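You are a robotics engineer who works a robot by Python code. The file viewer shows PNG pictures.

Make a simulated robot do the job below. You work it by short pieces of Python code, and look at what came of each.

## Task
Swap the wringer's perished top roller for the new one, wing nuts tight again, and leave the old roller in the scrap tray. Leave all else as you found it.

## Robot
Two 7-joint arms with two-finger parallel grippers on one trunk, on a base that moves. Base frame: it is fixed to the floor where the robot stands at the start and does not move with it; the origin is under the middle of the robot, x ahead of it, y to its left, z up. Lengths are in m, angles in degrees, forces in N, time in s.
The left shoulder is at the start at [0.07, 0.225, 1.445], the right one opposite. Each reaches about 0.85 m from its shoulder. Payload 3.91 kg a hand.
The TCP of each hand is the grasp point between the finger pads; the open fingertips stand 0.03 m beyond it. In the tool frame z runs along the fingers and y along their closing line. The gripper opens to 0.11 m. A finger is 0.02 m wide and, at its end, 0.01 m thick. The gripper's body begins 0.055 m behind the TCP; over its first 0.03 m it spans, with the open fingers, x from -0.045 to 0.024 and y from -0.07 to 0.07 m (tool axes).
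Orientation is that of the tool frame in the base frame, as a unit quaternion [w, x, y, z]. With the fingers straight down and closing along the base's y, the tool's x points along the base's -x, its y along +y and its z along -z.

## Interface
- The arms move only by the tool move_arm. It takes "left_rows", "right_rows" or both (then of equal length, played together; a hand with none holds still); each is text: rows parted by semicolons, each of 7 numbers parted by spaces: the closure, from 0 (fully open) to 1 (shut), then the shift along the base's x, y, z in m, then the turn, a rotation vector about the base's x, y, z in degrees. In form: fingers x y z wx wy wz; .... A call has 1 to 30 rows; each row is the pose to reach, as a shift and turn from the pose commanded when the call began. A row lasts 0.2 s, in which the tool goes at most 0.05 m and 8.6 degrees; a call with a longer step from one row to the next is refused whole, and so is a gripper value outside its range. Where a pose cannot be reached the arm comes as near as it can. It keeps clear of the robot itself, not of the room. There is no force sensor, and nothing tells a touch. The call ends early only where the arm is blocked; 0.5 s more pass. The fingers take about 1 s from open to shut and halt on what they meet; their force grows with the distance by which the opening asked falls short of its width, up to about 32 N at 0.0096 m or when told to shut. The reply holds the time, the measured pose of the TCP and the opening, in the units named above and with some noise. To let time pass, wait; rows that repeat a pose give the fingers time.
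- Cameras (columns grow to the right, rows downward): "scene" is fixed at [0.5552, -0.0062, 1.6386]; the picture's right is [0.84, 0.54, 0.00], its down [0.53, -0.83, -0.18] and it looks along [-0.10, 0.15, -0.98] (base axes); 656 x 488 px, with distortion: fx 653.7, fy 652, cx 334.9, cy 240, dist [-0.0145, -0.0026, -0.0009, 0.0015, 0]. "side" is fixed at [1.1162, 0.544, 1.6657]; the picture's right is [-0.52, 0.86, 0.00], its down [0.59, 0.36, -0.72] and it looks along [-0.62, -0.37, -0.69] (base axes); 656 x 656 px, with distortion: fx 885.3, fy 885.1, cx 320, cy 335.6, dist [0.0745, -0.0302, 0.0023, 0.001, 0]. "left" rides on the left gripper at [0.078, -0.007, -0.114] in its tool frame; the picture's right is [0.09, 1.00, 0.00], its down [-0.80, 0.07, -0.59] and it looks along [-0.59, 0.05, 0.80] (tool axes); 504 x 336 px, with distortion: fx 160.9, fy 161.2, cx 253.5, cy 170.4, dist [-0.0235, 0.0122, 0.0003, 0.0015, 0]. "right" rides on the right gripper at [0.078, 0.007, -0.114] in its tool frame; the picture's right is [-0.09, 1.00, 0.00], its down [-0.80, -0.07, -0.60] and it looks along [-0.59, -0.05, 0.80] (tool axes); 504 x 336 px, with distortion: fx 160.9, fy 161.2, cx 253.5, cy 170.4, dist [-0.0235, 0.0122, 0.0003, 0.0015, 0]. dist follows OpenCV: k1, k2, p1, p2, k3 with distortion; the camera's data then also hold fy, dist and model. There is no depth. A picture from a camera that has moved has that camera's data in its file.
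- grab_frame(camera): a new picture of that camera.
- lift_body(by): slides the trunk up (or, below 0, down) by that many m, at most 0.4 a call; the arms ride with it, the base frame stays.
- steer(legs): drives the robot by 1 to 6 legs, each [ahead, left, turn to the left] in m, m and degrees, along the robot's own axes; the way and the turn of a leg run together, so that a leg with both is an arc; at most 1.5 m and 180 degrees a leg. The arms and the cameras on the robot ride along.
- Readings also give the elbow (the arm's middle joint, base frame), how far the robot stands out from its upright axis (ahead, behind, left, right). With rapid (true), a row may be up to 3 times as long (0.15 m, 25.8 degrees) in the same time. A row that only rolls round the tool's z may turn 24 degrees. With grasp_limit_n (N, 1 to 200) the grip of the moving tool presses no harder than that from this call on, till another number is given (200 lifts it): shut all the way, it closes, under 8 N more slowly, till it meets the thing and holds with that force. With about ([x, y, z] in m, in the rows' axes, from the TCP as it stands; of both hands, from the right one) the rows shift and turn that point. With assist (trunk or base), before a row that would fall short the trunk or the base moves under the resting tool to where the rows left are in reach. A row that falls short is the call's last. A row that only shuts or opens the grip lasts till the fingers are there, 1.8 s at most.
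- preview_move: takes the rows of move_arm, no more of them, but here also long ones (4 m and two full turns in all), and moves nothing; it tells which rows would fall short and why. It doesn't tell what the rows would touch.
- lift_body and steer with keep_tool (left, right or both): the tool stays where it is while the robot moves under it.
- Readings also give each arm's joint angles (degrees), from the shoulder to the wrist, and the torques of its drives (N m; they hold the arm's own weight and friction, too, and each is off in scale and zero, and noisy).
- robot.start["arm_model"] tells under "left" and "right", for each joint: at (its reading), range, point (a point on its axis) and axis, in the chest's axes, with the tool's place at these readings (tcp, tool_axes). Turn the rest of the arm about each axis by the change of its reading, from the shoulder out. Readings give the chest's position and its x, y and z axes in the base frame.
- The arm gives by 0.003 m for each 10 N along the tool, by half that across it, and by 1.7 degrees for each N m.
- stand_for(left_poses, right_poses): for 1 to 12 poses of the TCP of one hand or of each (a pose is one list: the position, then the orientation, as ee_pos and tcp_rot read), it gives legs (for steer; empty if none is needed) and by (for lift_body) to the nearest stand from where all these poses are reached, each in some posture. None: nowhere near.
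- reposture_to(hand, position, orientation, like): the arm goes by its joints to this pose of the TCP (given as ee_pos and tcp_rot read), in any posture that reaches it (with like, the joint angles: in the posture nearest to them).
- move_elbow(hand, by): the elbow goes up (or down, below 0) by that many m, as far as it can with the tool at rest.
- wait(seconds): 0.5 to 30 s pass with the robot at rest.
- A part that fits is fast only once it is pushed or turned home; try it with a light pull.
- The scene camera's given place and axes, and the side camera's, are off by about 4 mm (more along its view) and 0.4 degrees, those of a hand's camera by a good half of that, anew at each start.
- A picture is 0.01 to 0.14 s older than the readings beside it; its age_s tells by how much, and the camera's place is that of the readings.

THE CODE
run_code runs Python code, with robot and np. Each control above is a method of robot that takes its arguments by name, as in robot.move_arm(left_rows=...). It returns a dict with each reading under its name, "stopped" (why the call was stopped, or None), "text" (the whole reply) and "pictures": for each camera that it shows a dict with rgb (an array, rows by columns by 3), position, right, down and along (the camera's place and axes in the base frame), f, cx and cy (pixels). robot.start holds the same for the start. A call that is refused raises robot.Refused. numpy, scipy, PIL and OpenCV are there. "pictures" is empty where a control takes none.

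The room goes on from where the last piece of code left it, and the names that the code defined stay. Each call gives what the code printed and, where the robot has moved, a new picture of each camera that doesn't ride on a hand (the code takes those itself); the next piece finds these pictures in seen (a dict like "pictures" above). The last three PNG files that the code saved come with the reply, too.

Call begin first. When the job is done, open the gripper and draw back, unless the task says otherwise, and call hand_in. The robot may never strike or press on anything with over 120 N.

Request:
begin()

```text
The code runs in /workdir/runs/start0.
t: 0.0
left_ee_pos: [0.4236, 0.2949, 0.9659]
left_tcp_rot: [-0.001, 0.0, 1.0, 0.0]
left_finger_gap: 0.1099
left_joint angles: [-4.1, -1.7, 13.3, 99.6, -7.4, -95.2, -6.0]
left_joint torques: [7.15, 2.28, 0.03, 8.25, 0.04, 0.01, -0.02]
left_elbow: [0.0664, 0.222, 1.1457]
right_ee_pos: [0.3752, -0.0232, 1.0183]
right_tcp_rot: [0.0, 0.0, 1.0, 0.001]
right_finger_gap: 0.11
right_joint angles: [-1.9, 1.2, -33.6, 105.7, -0.4, -103.4, 34.0]
right_joint torques: [7.14, -4.91, -0.06, 8.11, -0.04, 0.0, -0.01]
right_elbow: [0.0767, -0.2218, 1.1443]
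trunk travel left (down, up): [-0.94, 0.0]
robot x, y, heading: [0.001, 0.0026, 0.1]
stands out: [0.468, 0.265, 0.366, 0.29]
chest position: [0.004, 0.0003, 1.4438]
chest axes: [[1.0, 0.0, -0.0026], [0.0, 1.0, -0.0007], [0.0026, 0.0007, 1.0]]
at 0 s; pictures: scene, side
```

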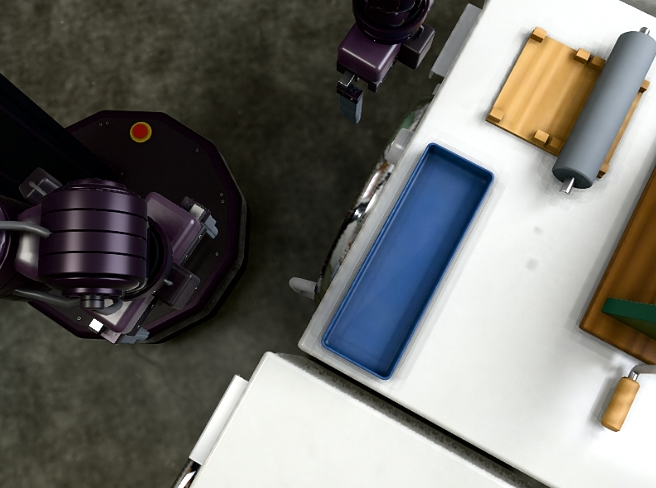

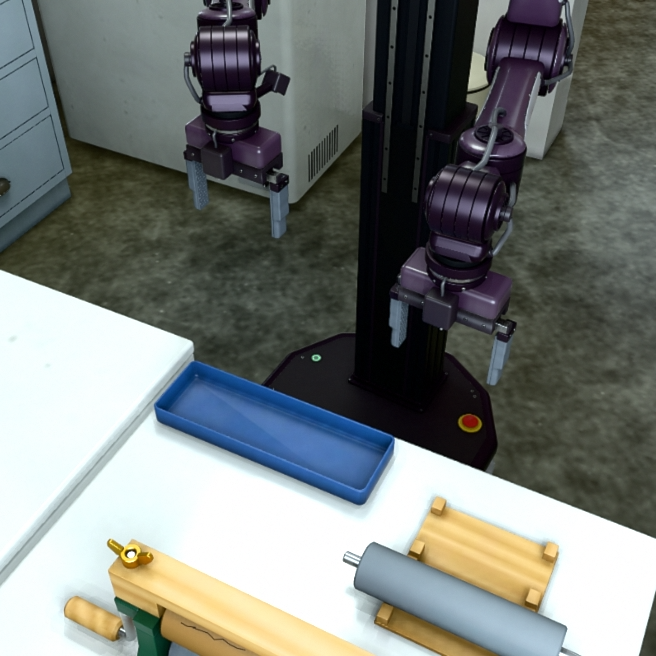

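```python
import json
from PIL import Image
print(robot.start.keys())
for k,v in robot.start.items():
    if k not in('pictures',): print(k, v)
for c,p in robot.start['pictures'].items():
    print(c,{k:v for k,v in p.items() if k!='rgb'})
for c in ['left','right']:
    r=robot.grab_frame(camera=c)
    p=r['pictures'][c]
    print(c,{k:v for k,v in p.items() if k!='rgb'})
    Image.fromarray(p['rgb']).resize((1008,672),Image.LANCZOS).save(f'{c}.png')
```

```text
dict_keys(['stopped', 'text', 't', 'left_ee_pos', 'left_tcp_rot', 'left_finger_gap', 'left_joint angles', 'left_joint torques', 'left_elbow', 'right_ee_pos', 'right_tcp_rot', 'right_finger_gap', 'right_joint angles', 'right_joint torques', 'right_elbow', 'trunk travel left (down, up)', 'robot x, y, heading', 'stands out', 'chest position', 'chest axes', 'pictures', 'arm_model'])
stopped None
text t: 0.0
left_ee_pos: [0.4236, 0.2949, 0.9659]
left_tcp_rot: [-0.001, 0.0, 1.0, 0.0]
left_finger_gap: 0.1099
left_joint angles: [-4.1, -1.7, 13.3, 99.6, -7.4, -95.2, -6.0]
left_joint torques: [7.15, 2.28, 0.03, 8.25, 0.04, 0.01, -0.02]
left_elbow: [0.0664, 0.222, 1.1457]
right_ee_pos: [0.3752, -0.0232, 1.0183]
right_tcp_rot: [0.0, 0.0, 1.0, 0.001]
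right_finger_gap: 0.11
right_joint angles: [-1.9, 1.2, -33.6, 105.7, -0.4, -103.4, 34.0]
right_joint torques: [7.14, -4.91, -0.06, 8.11, -0.04, 0.0, -0.01]
right_elbow: [0.0767, -0.2218, 1.1443]
trunk travel left (down, up): [-0.94, 0.0]
robot x, y, heading: [0.001, 0.0026, 0.1]
stands out: [0.468, 0.265, 0.366, 0.29]
chest position: [0.004, 0.0003, 1.4438]
chest axes: [[1.0, 0.0, -0.0026], [0.0, 1.0, -0.0007], [0.0026, 0.0007, 1.0]]
t 0.0
left_ee_pos [0.4236, 0.2949, 0.9659]
left_tcp_rot [-0.001, 0.0, 1.0, 0.0]
left_finger_gap 0.1099
left_joint angles [-4.1, -1.7, 13.3, 99.6, -7.4, -95.2, -6.0]
left_joint torques [7.15, 2.28, 0.03, 8.25, 0.04, 0.01, -0.02]
left_elbow [0.0664, 0.222, 1.1457]
right_ee_pos [0.3752, -0.0232, 1.0183]
right_tcp_rot [0.0, 0.0, 1.0, 0.001]
right_finger_gap 0.11
right_joint angles [-1.9, 1.2, -33.6, 105.7, -0.4, -103.4, 34.0]
right_joint torques [7.14, -4.91, -0.06, 8.11, -0.04, 0.0, -0.01]
right_elbow [0.0767, -0.2218, 1.1443]
trunk travel left (down, up) [-0.94, 0.0]
robot x, y, heading [0.001, 0.0026, 0.1]
stands out [0.468, 0.265, 0.366, 0.29]
chest position [0.004, 0.0003, 1.4438]
chest axes [[1.0, 0.0, -0.0026], [0.0, 1.0, -0.0007], [0.0026, 0.0007, 1.0]]
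arm_model {'left': {'at': [-4.08, -1.68, 13.34, 99.6, -7.41, -95.2, -6.05], 'range': [[-66.0, 170.0], [-23.0, 147.0], [-147.0, 147.0], [2.0, 144.0], [-84.0, 84.0], [-115.0, 115.0], [-172.0, 172.0]], 'point': [[0.0663, 0.1539, 0.0005], [0.0663, 0.2239, 0.0005], [0.0601, 0.2213, -0.0892], [0.0651, 0.22, -0.3001], [0.3429, 0.2863, -0.2932], [0.4172, 0.2942, -0.2861], [0.4174, 0.2942, -0.3411]], 'axis': [[0.0, -1.0, -0.0007], [0.9976, 0.0001, -0.0686], [0.0685, 0.0285, 0.9972], [0.2321, -0.9726, 0.0119], [-0.0942, -0.0103, 0.9955], [0.1053, -0.9944, -0.0003], [-0.0041, -0.0008, 1.0]], 'slides': [False, False, False, False, False, False, False], 'tcp': [0.4179, 0.2944, -0.4761], 'tool_axes': [[-1.0, 0.0001, -0.0041], [0.0001, 1.0, 0.0008], [0.0041, 0.0008, -1.0]]}, 'right': {'at': [-1.88, 1.19, -33.62, 105.75, -0.42, -103.44, 34.04], 'range': [[-66.0, 170.0], [-23.0, 147.0], [-147.0, 147.0], [2.0, 144.0], [-84.0, 84.0], [-115.0, 115.0], [-172.0, 172.0]], 'point': [[0.0663, -0.1561, 0.0002], [0.0663, -0.2261, 0.0002], [0.0636, -0.2279, -0.0897], [0.0739, -0.221, -0.3003], [0.3084, -0.065, -0.2524], [0.3687, -0.0242, -0.2347], [0.369, -0.0241, -0.2897]], 'axis': [[0.0, -1.0, -0.0007], [-0.9995, 0.0, 0.0303], [-0.0303, -0.02, -0.9993], [0.5539, -0.8326, -0.0001], [0.1967, 0.131, -0.9717], [0.5599, -0.8286, 0.0016], [0.0042, 0.0009, -1.0]], 'slides': [False, False, False, False, False, False, False], 'tcp': [0.3695, -0.024, -0.4247], 'tool_axes': [[-1.0, -0.0001, -0.0042], [-0.0001, 1.0, 0.0009], [0.0042, 0.0009, -1.0]]}}
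scene {'position': array([ 0.5552, -0.0062,  1.6386]), 'right': array([0.8434, 0.5372, 0.    ]), 'down': array([ 0.5285, -0.8298, -0.1792]), 'along': array([-0.0963,  0.1512, -0.9838]), 'f': 653.7, 'cx': 334.9, 'cy': 240.0, 'fy': 652.0, 'dist': array([-0.0145, -0.0026, -0.0009,  0.0015,  0.    ]), 'model': 'radial', 'age_s': 0.085}
right {'position': array([ 0.2983, -0.0141,  1.1323]), 'right': array([ 0.0876,  0.9961, -0.0011]), 'down': array([ 0.8017, -0.0699,  0.5936]), 'along': array([ 0.5912, -0.0529, -0.8048]), 'f': 160.9, 'cx': 253.5, 'cy': 170.4, 'fy': 161.2, 'dist': array([-0.0235,  0.0122,  0.0003,  0.0015,  0.    ]), 'model': 'radial', 'age_s': 0.016}
left {'position': array([0.3461, 0.2882, 1.0803]), 'right': array([-0.0889,  0.996 , -0.0022]), 'down': array([0.8009, 0.0728, 0.5944]), 'along': array([ 0.5922,  0.0511, -0.8042]), 'f': 160.9, 'cx': 253.5, 'cy': 170.4, 'fy': 161.2, 'dist': array([-0.0235,  0.0122,  0.0003,  0.0015,  0.    ]), 'model': 'radial', 'age_s': 0.03}
side {'position': array([1.1162, 0.544 , 1.6657]), 'right': array([-0.516 ,  0.8566,  0.    ]), 'down': array([ 0.5916,  0.3564, -0.7232]), 'along': array([-0.6195, -0.3731, -0.6907]), 'f': 885.3, 'cx': 320.0, 'cy': 335.6, 'fy': 885.1, 'dist': array([ 0.0745, -0.0302,  0.0023,  0.001 ,  0.    ]), 'model': 'radial', 'age_s': 0.087}
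left {'position': array([0.3461, 0.2882, 1.0803]), 'right': array([-0.0889,  0.996 , -0.0022]), 'down': array([0.8009, 0.0728, 0.5944]), 'along': array([ 0.5922,  0.0511, -0.8042]), 'f': 160.9, 'cx': 253.5, 'cy': 170.4, 'fy': 161.2, 'dist': array([-0.0235,  0.0122,  0.0003,  0.0015,  0.    ]), 'model': 'radial', 'age_s': 0.03}
right {'position': array([ 0.2983, -0.0141,  1.1323]), 'right': array([ 0.0876,  0.9961, -0.0011]), 'down': array([ 0.8017, -0.0699,  0.5936]), 'along': array([ 0.5912, -0.0529, -0.8048]), 'f': 160.9, 'cx': 253.5, 'cy': 170.4, 'fy': 161.2, 'dist': array([-0.0235,  0.0122,  0.0003,  0.0015,  0.    ]), 'model': 'radial', 'age_s': 0.016}
at 0 s; pictures: left.png, right.png
```

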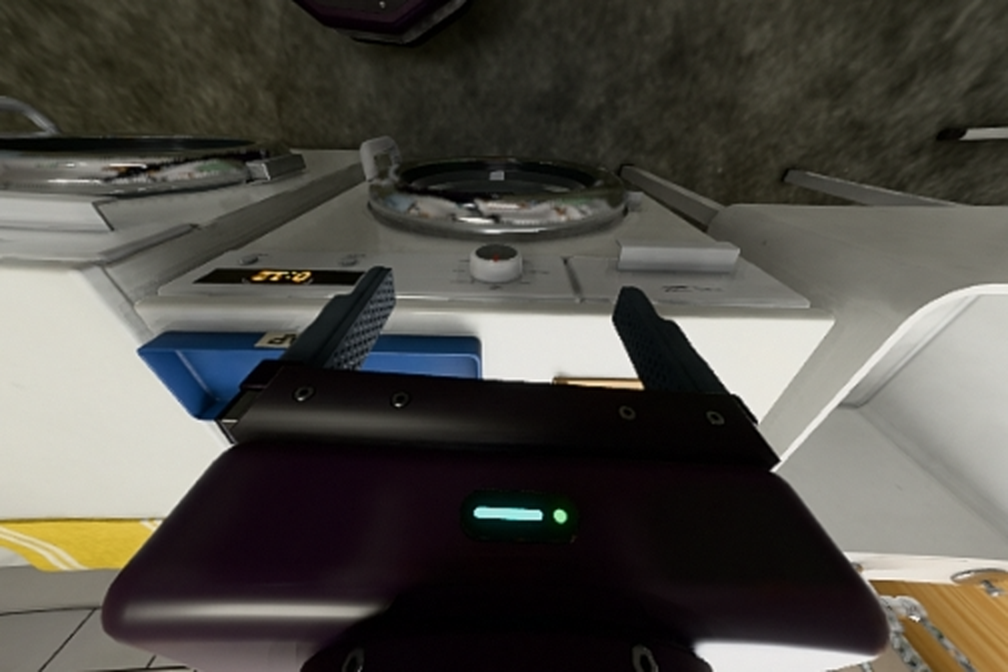

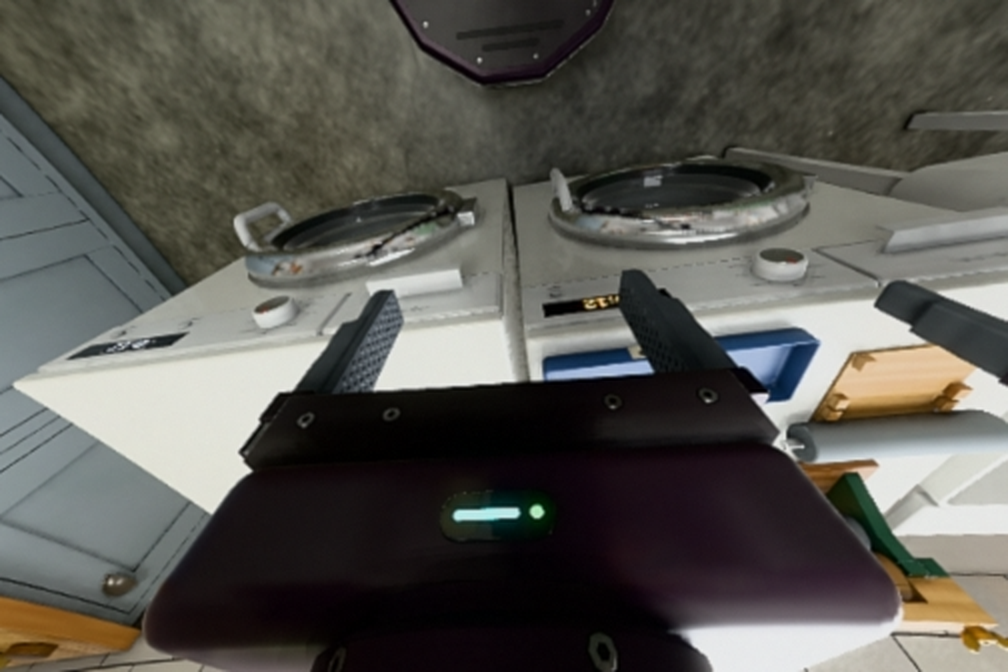

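```python
import cv2
from scipy.spatial.transform import Rotation as Rot
def K(p): return np.array([[p['f'],0,p['cx']],[0,p['fy'],p['cy']],[0,0,1.]])
def CR(p):
    M=np.stack([p['right'],p['down'],p['along']],1).astype(float)
    u,s,vt=np.linalg.svd(M); return u@vt
def ray(p,uv):
    n=cv2.undistortPointsIter(np.array([[uv]],float),K(p),np.array(p['dist'],float),None,None,(3,50,1e-9))[0,0]
    d=CR(p)@np.array([n[0],n[1],1]); return np.array(p['position'],float),d/np.linalg.norm(d)
def onz(p,uv,z):
    o,d=ray(p,uv); return o+d*(z-o[2])/d[2]
def proj(p,X):
    X=np.atleast_2d(np.array(X,float)); Xc=(X-p['position'])@CR(p)
    return cv2.projectPoints(Xc,np.zeros(3),np.zeros(3),K(p),np.array(p['dist'],float))[0][:,0]
def tri(*obs):
    A=np.zeros((3,3));b=np.zeros(3);rs=[]
    for p,uv in obs:
        o,d=ray(p,uv);M=np.eye(3)-np.outer(d,d);A+=M;b+=M@o;rs.append((o,M))
    X=np.linalg.solve(A,b)
    return X.round(4),[round(float(np.linalg.norm(M@(X-o))),4) for o,M in rs]
def crop(p,box,s,name,grid=True,step=20):
    from PIL import ImageDraw
    x0,y0,x1,y1=box
    im=Image.fromarray(p['rgb']).crop(box).resize((int((x1-x0)*s),int((y1-y0)*s)),Image.BICUBIC)
    if grid:
        d=ImageDraw.Draw(im)
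        for x in range((x0//step+1)*step,x1,step):
            X=(x-x0+.5)*s; d.line([X,0,X,8],fill=(255,0,0)); d.text((X+2,8),str(x),fill=(255,0,0))
            for y in range((y0//step+1)*step,y1,step):
                Y=(y-y0+.5)*s; d.line([X-2,Y,X+2,Y],fill=(255,0,0)); d.line([X,Y-2,X,Y+2],fill=(255,0,0))
        for y in range((y0//step+1)*step,y1,step):
            Y=(y-y0+.5)*s; d.line([0,Y,8,Y],fill=(255,0,0)); d.text((10,Y-5),str(y),fill=(255,0,0))
    im.save(name); return im
S0=robot.start['pictures']
crop(S0['scene'],(400,0,656,240),4,'a.png')
crop(S0['side'],(330,470,656,656),4,'b.png')
crop(S0['side'],(40,500,400,656),3.5,'c.png')
```

```text
at 0 s; pictures: a.png, b.png, c.png
```

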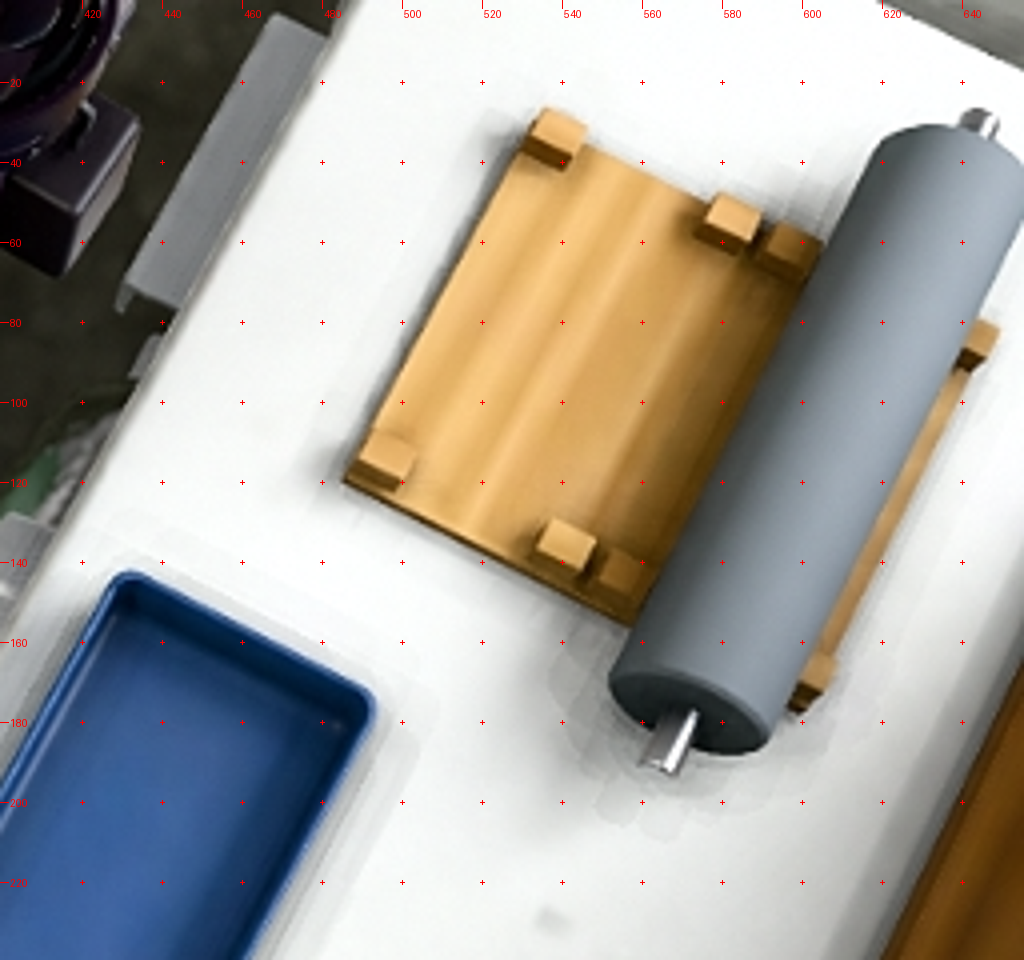

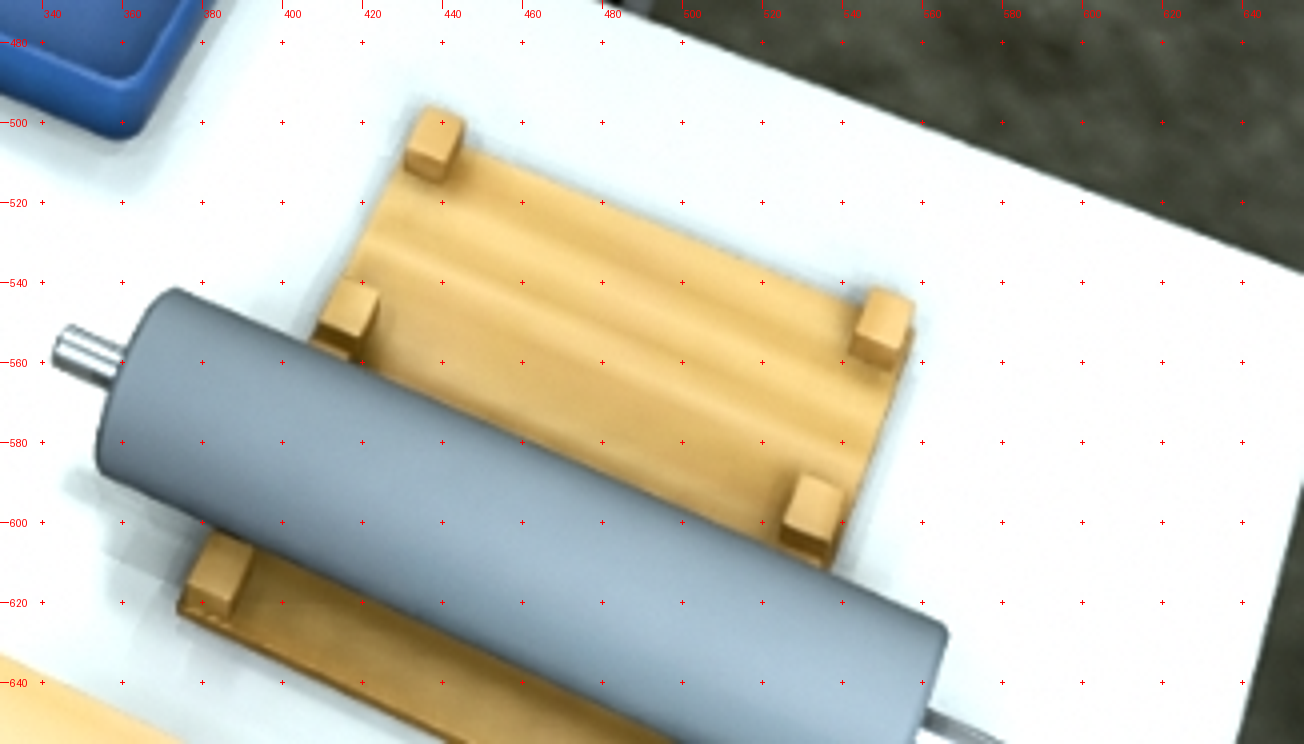

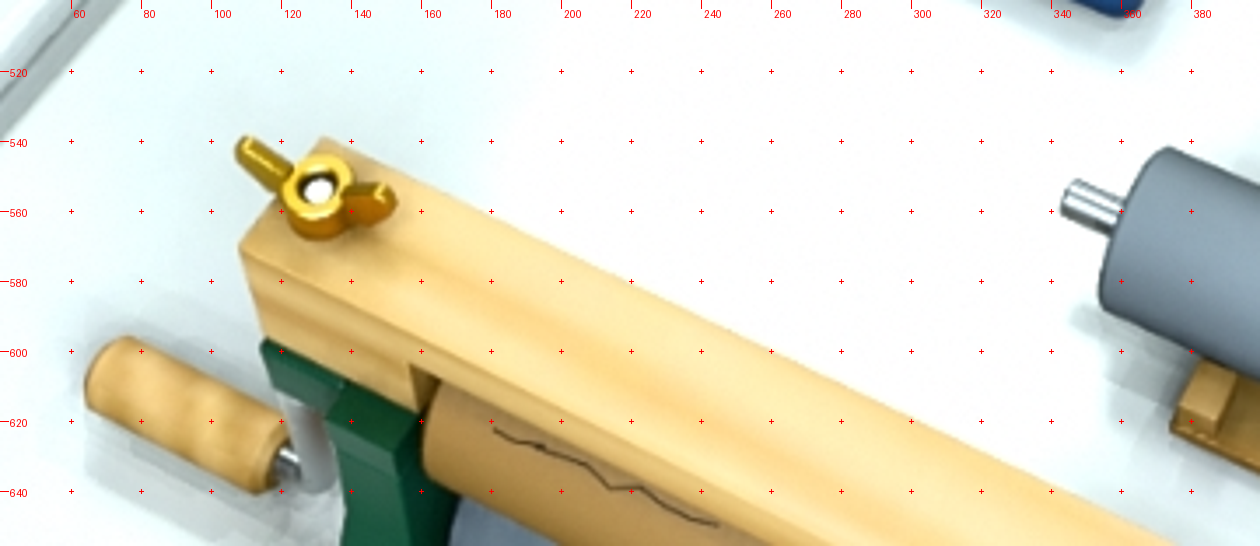

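```python
sc,sd=S0['scene'],S0['side']
print('chock near-left',tri((sc,(538.5,32)),(sd,(551,547.5))))
print('chock near-right',tri((sc,(496.5,112.5)),(sd,(438.5,501.5))))
print('chock2 left',tri((sc,(582.5,54)),(sd,(533,594))))
print('chock2 right',tri((sc,(541,135.5)),(sd,(417,545.5))))
print('pin end',tri((sc,(564,189.5)),(sd,(345,555.5))))
print('washer corner',tri((sc,(298,345)),(sd,(190,355))))
print('tray c',tri((sc,(432,143)),(sd,(394,438))),tri((sc,(494,175)),(sd,(363,491))),tri((sc,(321,345)),(sd,(193,361))),tri((sc,(388,379)),(sd,(155,404))))
print('crank handle end',tri((sc,(610,427)),(sd,(70,604))))
for z in (0.95,1.0,1.05,1.1): print(z,onz(sd,(130.5,553),z))
```

```text
chock near-left (array([0.552 , 0.4802, 0.8693]), [0.0021, 0.0021])
chock near-right (array([0.561 , 0.357 , 0.8699]), [0.0021, 0.0021])
chock2 left (array([0.6133, 0.4833, 0.8709]), [0.0026, 0.0026])
chock2 right (array([0.6221, 0.3612, 0.8691]), [0.0024, 0.0024])
pin end (array([0.678 , 0.3086, 0.8838]), [0.0008, 0.0008])
washer corner (array([ 0.5101, -0.0163,  0.8593]), [0.0002, 0.0002])
tray c (array([0.514 , 0.2774, 0.8781]), [0.0026, 0.0026]) (array([0.5976, 0.2828, 0.8787]), [0.0028, 0.0028]) (array([0.5307, 0.001 , 0.8742]), [0.0037, 0.0037]) (array([0.6156, 0.0097, 0.8802]), [0.0038, 0.0038])
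crank handle end (array([0.8573, 0.0989, 0.8723]), [0.0035, 0.0035])
0.95 [0.81406784 0.15724926 0.95      ]
1.0 [0.8351753  0.18426831 1.        ]
1.05 [0.85628276 0.21128737 1.05      ]
1.1 [0.87739022 0.23830642 1.1       ]
at 0 s; pictures: none, as the robot has not moved
```

```python
np.set_printoptions(precision=4,suppress=True,linewidth=160)
ST={'r':robot.start}
GR={'left':0.0,'right':0.0}
def upd(r):
    if 'left_ee_pos' in r: ST['r']=r
    return r
def q2R(q): return Rot.from_quat([q[1],q[2],q[3],q[0]]).as_matrix()
def R2q(R):
    q=Rot.from_matrix(R).as_quat(); return [float(q[3]),float(q[0]),float(q[1]),float(q[2])]
def pose(h): r=ST['r']; return np.array(r[h+'_ee_pos'],float),q2R(r[h+'_tcp_rot'])
RD=np.diag([-1.,1,-1])
def Rz(a): return Rot.from_euler('z',a,degrees=True).as_matrix()
def Ry(a): return Rot.from_euler('y',a,degrees=True).as_matrix()
def Rx(a): return Rot.from_euler('x',a,degrees=True).as_matrix()
def rows_to(h,way,step=0.04,astep=7.5,g=None):
    p0,R0=pose(h); g=GR[h] if g is None else g
    out=[];pp,Rp=p0,R0
    for p,R in way:
        p=np.array(p,float); R=Rp if R is None else R
        rv=Rot.from_matrix(R@Rp.T).as_rotvec()
        n=max(1,int(np.ceil(np.linalg.norm(p-pp)/step)),int(np.ceil(np.degrees(np.linalg.norm(rv))/astep)))
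        for i in range(1,n+1):
            pi=pp+(p-pp)*i/n; Ri=Rot.from_rotvec(rv*i/n).as_matrix()@Rp
            out.append([g,*(pi-p0),*np.degrees(Rot.from_matrix(Ri@R0.T).as_rotvec())])
        pp,Rp=p,R
    return out
def txt(rows): return '; '.join(' '.join(f'{v:.5f}' for v in r) for r in rows)
def stat(h):
    r=ST['r'];p,R=pose(h)
    print(h,'t',r['t'],'pos',p,'z',R[:,2].round(3),'y',R[:,1].round(3),'gap',r[h+'_finger_gap'],'\n   q',r[h+'_joint angles'],'tq',r[h+'_joint torques'],'stopped',r['stopped'])
def go(h,p,R=None,step=0.04,astep=7.5,g=None,quiet=False,**kw):
    return path(h,[(p,R)],step,astep,g,quiet,**kw)
def path(h,way,step=0.04,astep=7.5,g=None,quiet=False,**kw):
    rows=rows_to(h,way,step,astep,g)
    if g is not None: GR[h]=g
    base=np.zeros(3);Rb=np.eye(3)
    while rows:
        ch,rows=rows[:30],rows[30:]
        cc=[[r[0],*(np.array(r[1:4])-base),*np.degrees(Rot.from_matrix(Rot.from_rotvec(np.radians(r[4:7])).as_matrix()@Rb.T).as_rotvec())] for r in ch]
        r=upd(robot.move_arm(**{h+'_rows':txt(cc)},**kw))
        base=np.array(ch[-1][1:4]);Rb=Rot.from_rotvec(np.radians(ch[-1][4:7])).as_matrix()
        if r['stopped']: print('STOPPED',r['stopped']);break
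    if not quiet: stat(h)
    return r
def prev(h,way,step=0.15,astep=25):
    r=robot.preview_move(**{h+'_rows':txt(rows_to(h,way,step,astep))}); print(r['text']); return r
PIC={}
def snap(c,name=None,s=2,save=True):
    r=upd(robot.grab_frame(camera=c)); p=r['pictures'][c]
    if name: PIC[name]=p
    if save:
        h,w=p['rgb'].shape[:2]
        Image.fromarray(p['rgb']).resize((int(w*s),int(h*s)),Image.BICUBIC).save(f'{name or c}.png')
    return p
R1=Ry(-65)@RD
print(R1)
prev('left',[([0.45,0.3,1.2],Ry(-30)@RD),([0.6,0.3,1.22],R1)])
```

```text
[[-0.4226  0.      0.9063]
 [ 0.      1.      0.    ]
 [-0.9063  0.     -0.4226]]
left hand would fall short: row 2, 3, 4 (row 2: the arm would meet the robot's body; short by 0.098 m and 13.0 degrees; another posture of the arm reaches the last pose; with assist the robot looks for a place from which the rows are in reach)
at 0 s; pictures: scene, side
```

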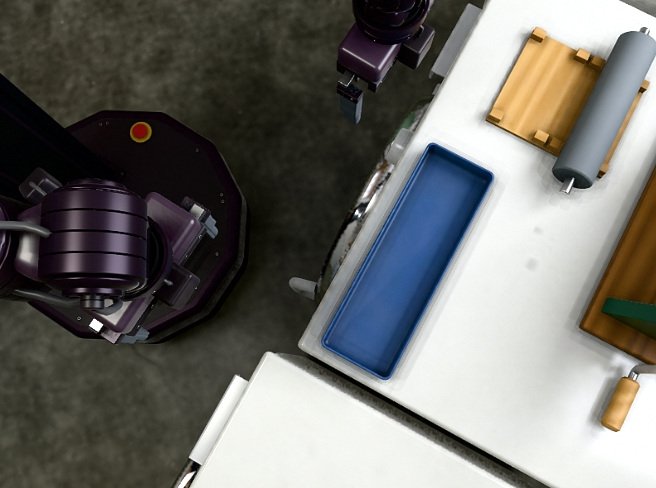

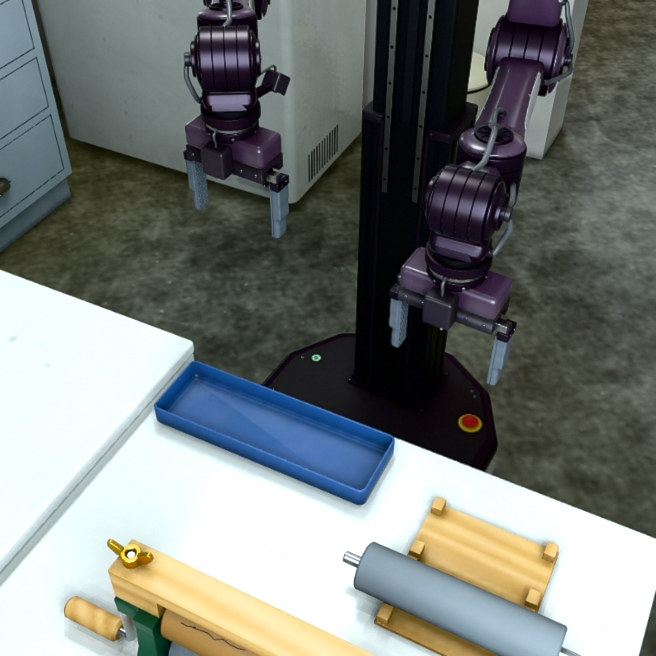

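```python
R1=Ry(-65)@RD
r=prev('left',[([0.52,0.3,1.05],Ry(-30)@RD),([0.66,0.31,1.15],R1)])
```

```text
every row is in reach
at 0 s; pictures: scene, side
```

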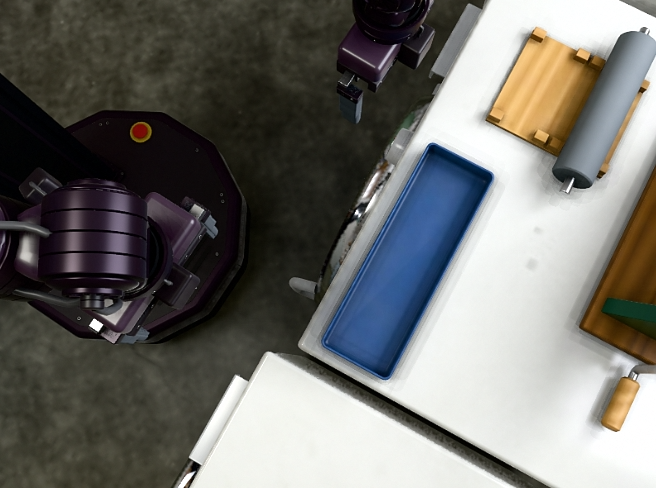

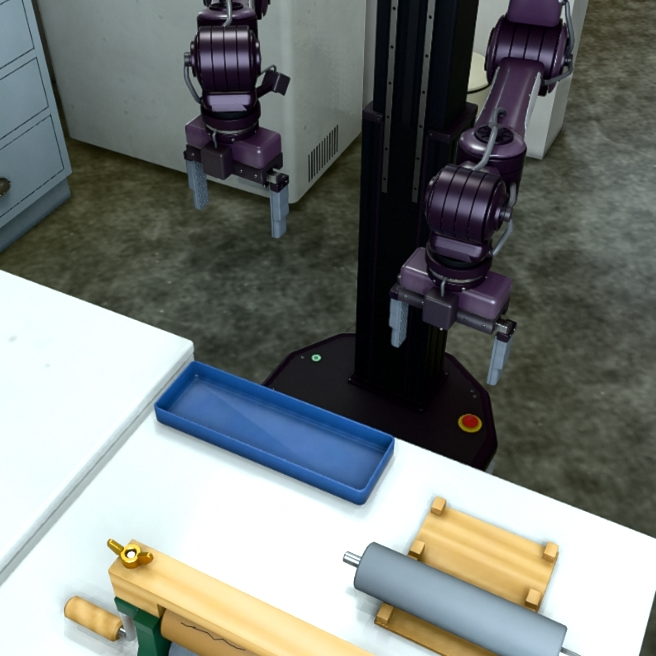

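```python
path('left',[([0.52,0.3,1.05],Ry(-30)@RD),([0.66,0.31,1.15],R1)])
def snap(c,name=None,s=2,save=True):
    r=upd(robot.grab_frame(camera=c)); p=r['pictures'][c]
    if name: PIC[name]=p
    if save:
        h,w=p['rgb'].shape[:2]
        im=Image.fromarray(p['rgb']).resize((int(w*s),int(h*s)),Image.BICUBIC)
        im.save(f'{name or c}.png')
    return p
p=snap('left','L1',2.5)
```

```text
left t 3.2 pos [0.6578 0.3101 1.1507] z [ 0.905 -0.003 -0.425] y [ 0.003  1.    -0.001] gap 0.1099 
   q [13.1, -8.8, 23.7, 96.0, -18.7, -43.3, -8.6] tq [11.66, 1.31, -2.18, 8.94, -0.28, 0.85, 0.0] stopped None
at 3 s; pictures: scene, side, L1.png
```

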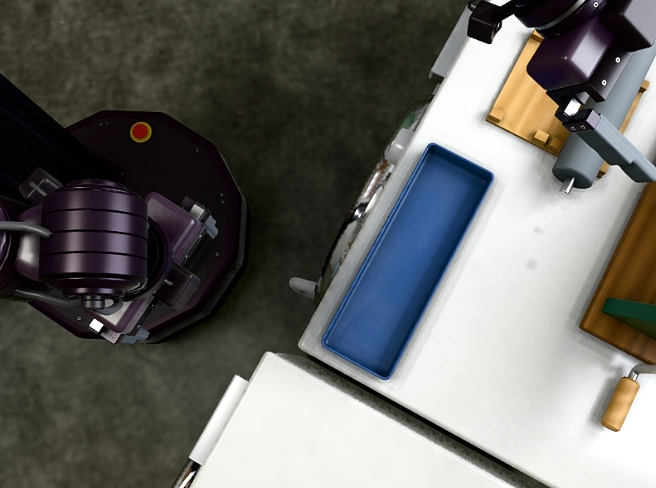

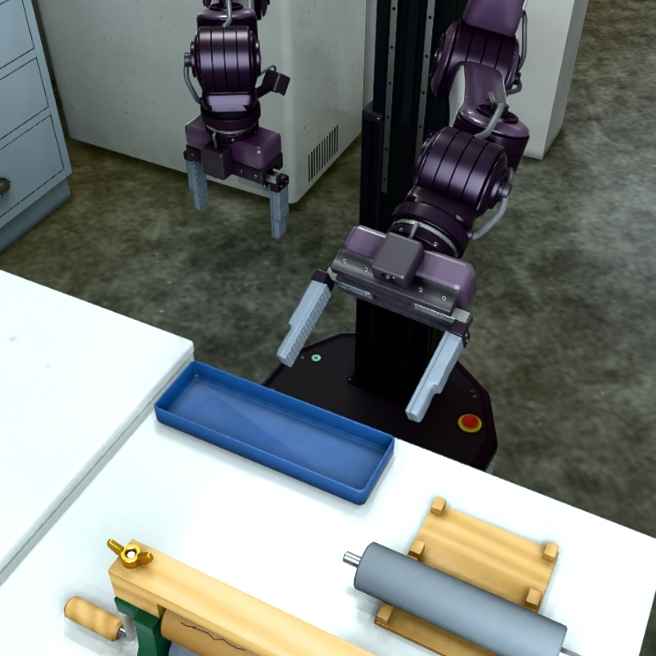

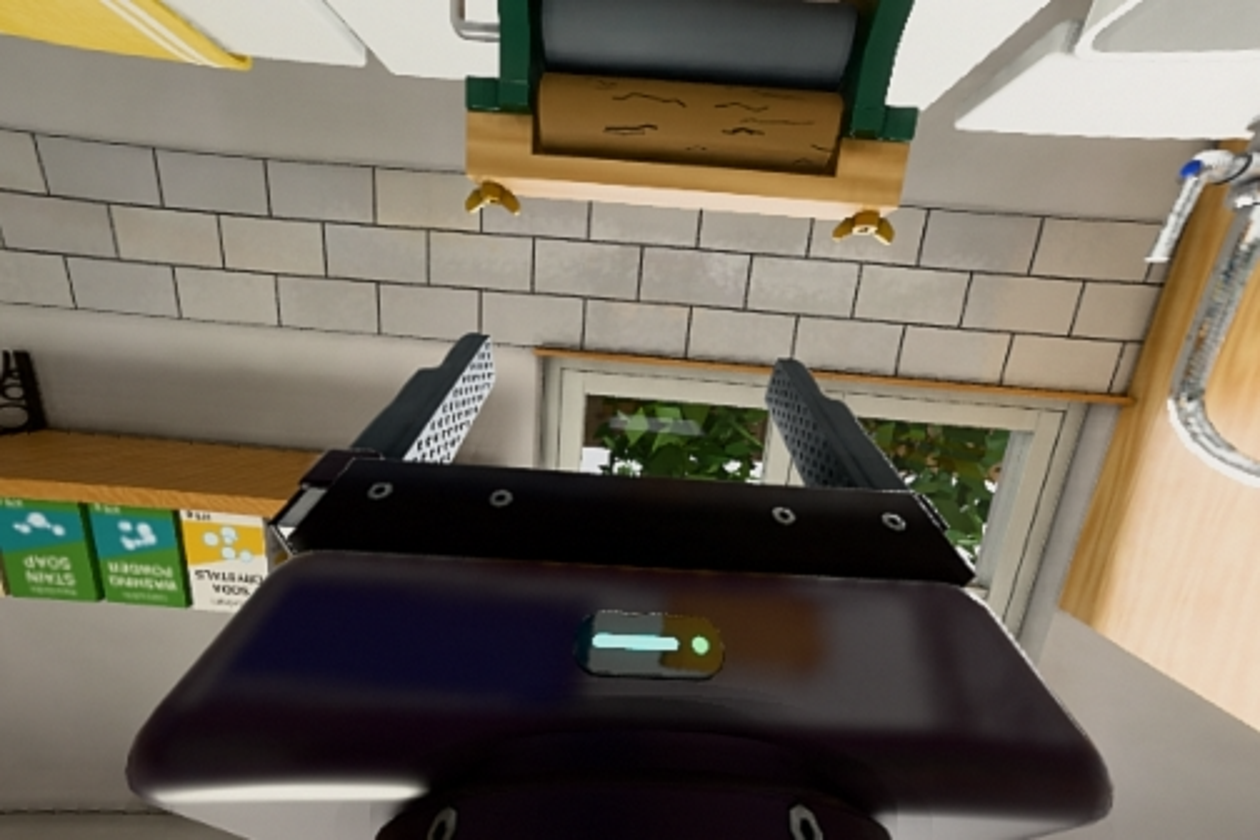

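```python
def crop(p,box,s,name,grid=True,step=20,flip=False,pts=None):
    from PIL import ImageDraw
    x0,y0,x1,y1=box
    im=Image.fromarray(p['rgb']).crop(box).resize((int((x1-x0)*s),int((y1-y0)*s)),Image.BICUBIC)
    W,H=im.size
    if flip: im=im.rotate(180)
    fx=(lambda x:W-(x-x0+.5)*s) if flip else (lambda x:(x-x0+.5)*s)
    fy=(lambda y:H-(y-y0+.5)*s) if flip else (lambda y:(y-y0+.5)*s)
    d=ImageDraw.Draw(im)
    if grid:
        for x in range((x0//step+1)*step,x1,step):
            X=fx(x); d.line([X,0,X,8],fill=(255,0,0)); d.text((X+2,8),str(x),fill=(255,0,0))
            for y in range((y0//step+1)*step,y1,step):
                Y=fy(y); d.line([X-2,Y,X+2,Y],fill=(255,0,0)); d.line([X,Y-2,X,Y+2],fill=(255,0,0))
        for y in range((y0//step+1)*step,y1,step):
            Y=fy(y); d.line([0,Y,8,Y],fill=(255,0,0)); d.text((10,Y-5),str(y),fill=(255,0,0))
    if pts is not None:
        for u,v in proj(p,pts):
            X,Y=fx(u),fy(v); d.ellipse([X-2,Y-2,X+2,Y+2],outline=(0,255,255))
    im.save(name); return im
go('left',[0.70,0.31,1.07],Ry(-42)@RD)
p=snap('left','L2',save=False); crop(p,(120,0,440,180),4,'a.png',flip=True)
crop(PIC['L1'],(160,0,400,120),5,'b.png',flip=True)
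```

```text
left t 4.5 pos [0.7024 0.311  1.0685] z [ 0.675  0.004 -0.738] y [-0.003  1.     0.003] gap 0.1099 
   q [26.1, -0.8, 15.9, 72.5, -6.3, -56.1, -10.2] tq [15.16, 1.72, -0.85, 9.02, -0.25, 0.56, 0.0] stopped None
at 4 s; pictures: scene, side, a.png, b.png
```

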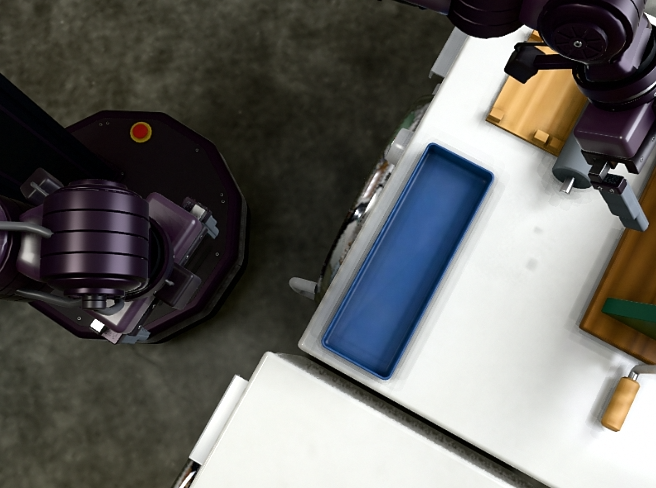

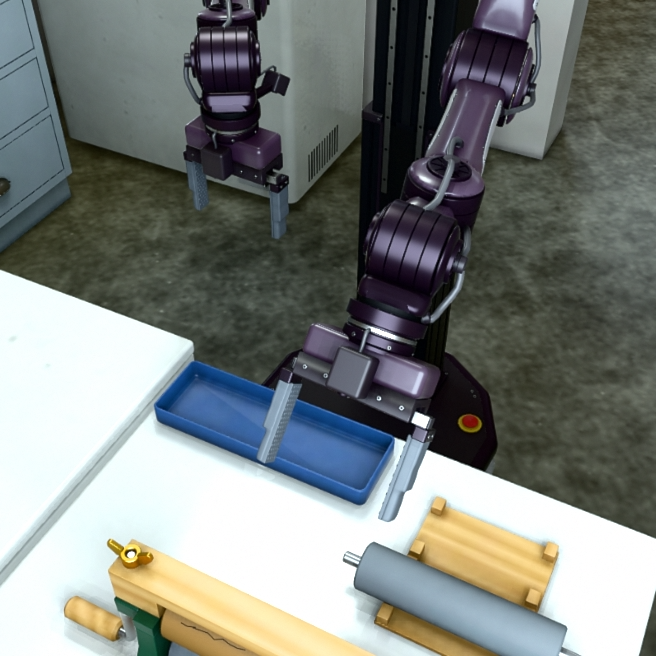

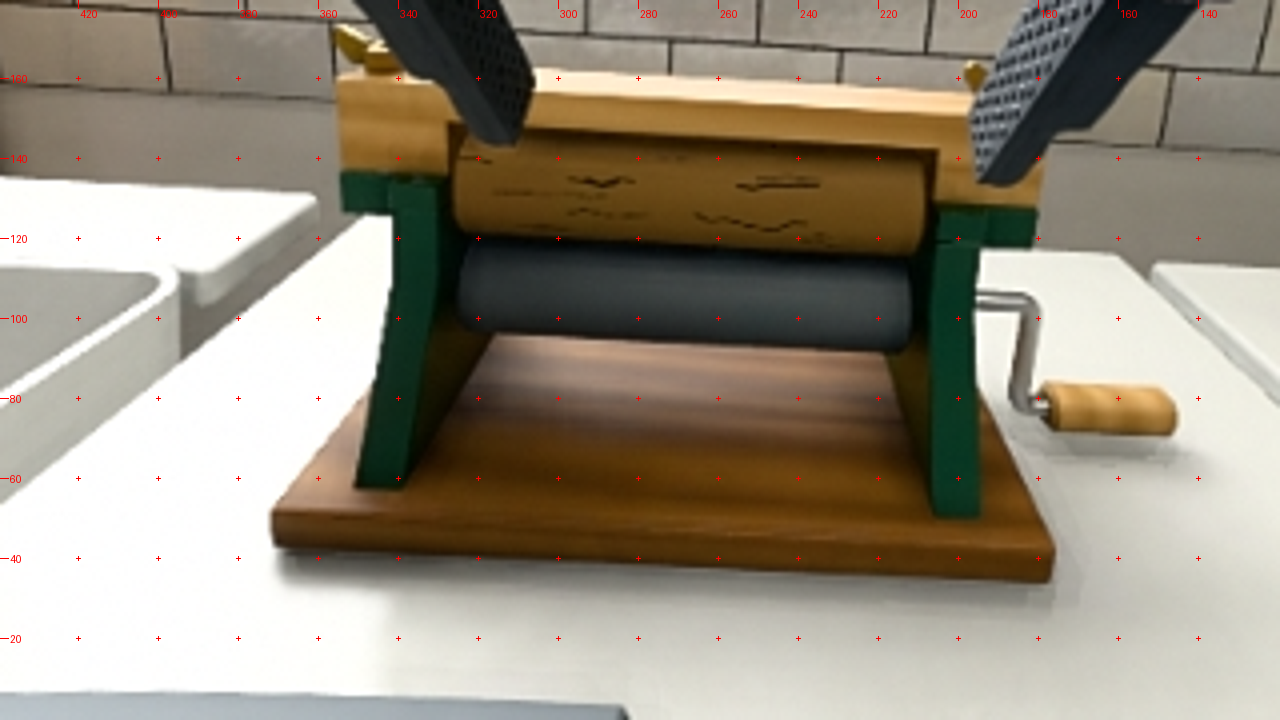

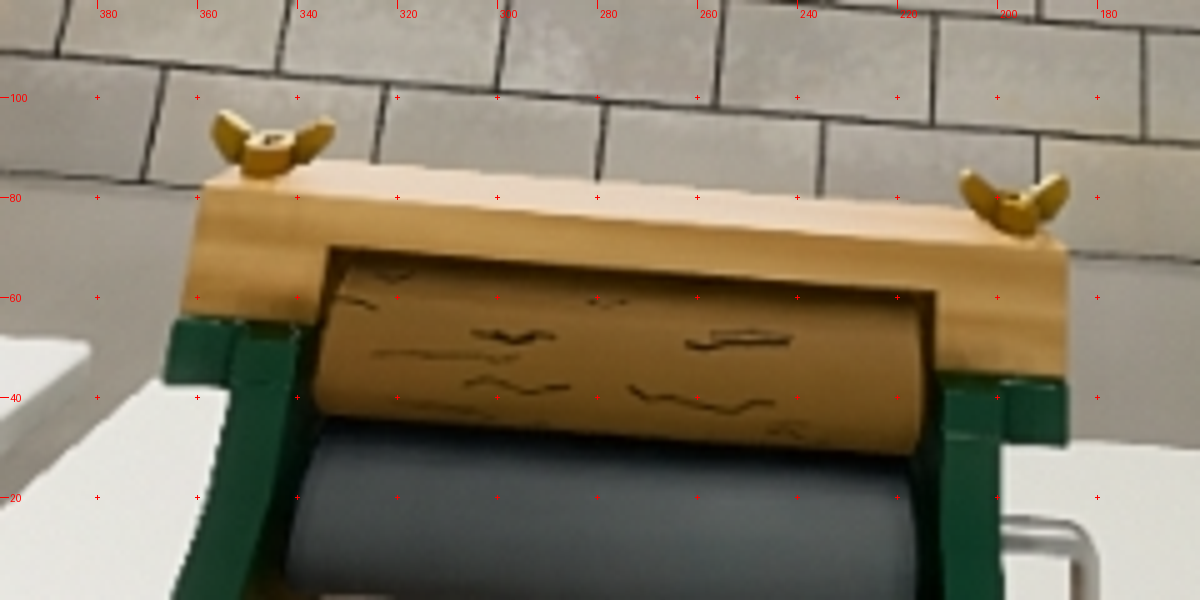

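```python
L1,L2=PIC['L1'],PIC['L2']
print('nutR top',tri((L1,(196.5,80)),(sd,(130.5,553))))
print('beam front top left',tri((L1,(358.7,82.5)),(L2,(355,160))))
print('beam front bot left',tri((L1,(363,56)),(L2,(354,136.7))))
print('beam front bot right',tri((L1,(186.3,44.3)),(L2,(180,127.7))))
print('beam front top right',tri((L1,(186,69.3)),(sd,(132,538.5))))
print('notch left top',tri((L1,(333.8,70)),(L2,(327.5,149))))
print('notch right top',tri((L1,(212.3,61)),(L2,(205,142))))
print('base front right top',tri((L2,(176,42.5)),(sc,(581,324))), onz(L2,(177,34.5),0.85),onz(L2,(371,43),0.85))
for z in (1.02,1.03,1.04,1.05): print(z,onz(L1,(345,91.5),z),onz(L1,(196.5,80),z),onz(sd,(130.5,553),z))
```

```text
nutR top (array([0.8485, 0.2009, 1.032 ]), [0.0006, 0.0006])
beam front top left (array([0.8325, 0.4963, 1.0149]), [0.0009, 0.0009])
beam front bot left (array([0.8199, 0.4875, 0.9774]), [0.0001, 0.0001])
beam front bot right (array([0.8052, 0.1971, 0.995 ]), [0.0006, 0.0006])
beam front top right (array([0.8325, 0.1873, 1.0212]), [0.0004, 0.0004])
notch left top (array([0.8402, 0.4502, 0.9957]), [0.0008, 0.0008])
notch right top (array([0.8098, 0.2368, 1.0131]), [0.0004, 0.0004])
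base front right top (array([0.7768, 0.1822, 0.8686]), [0.0, 0.0]) [0.7798 0.1797 0.85  ] [0.7595 0.4806 0.85  ]
1.02 [0.869  0.4946 1.02  ] [0.8895 0.1874 1.02  ] [0.8436 0.1951 1.02  ]
1.03 [0.8373 0.4771 1.03  ] [0.856 0.198 1.03 ] [0.8478 0.2005 1.03  ]
1.04 [0.8056 0.4596 1.04  ] [0.8224 0.2085 1.04  ] [0.8521 0.2059 1.04  ]
1.05 [0.774  0.4421 1.05  ] [0.7889 0.2191 1.05  ] [0.8563 0.2113 1.05  ]
at 4 s; pictures: none, as the robot has not moved
```

```python
crop(S0['scene'],(200,100,440,400),3.5,'a.png')
crop(S0['left'],(150,0,400,160),4.5,'b.png')
crop(S0['right'],(180,0,440,160),4.5,'c.png')
qd=R2q(Rz(3.7)@RD)
def P(p,R=None): return [float(x) for x in p]+(qd if R is None else R2q(R))
r=robot.stand_for(left_poses=[P([0.832,0.479,1.04]),P([0.832,0.479,1.12]),P([0.84,0.34,1.12]),P([0.84,0.34,0.98]),P([0.67,0.43,0.885])],right_poses=[P([0.848,0.2,1.04]),P([0.848,0.2,1.12]),P([0.84,0.34,1.12]),P([0.84,0.34,0.98]),P([0.565,0.14,0.885])])
print(r['text'])
```

```text
legs: None
by: None
at 4 s; pictures: scene, side, a.png, b.png, c.png
```

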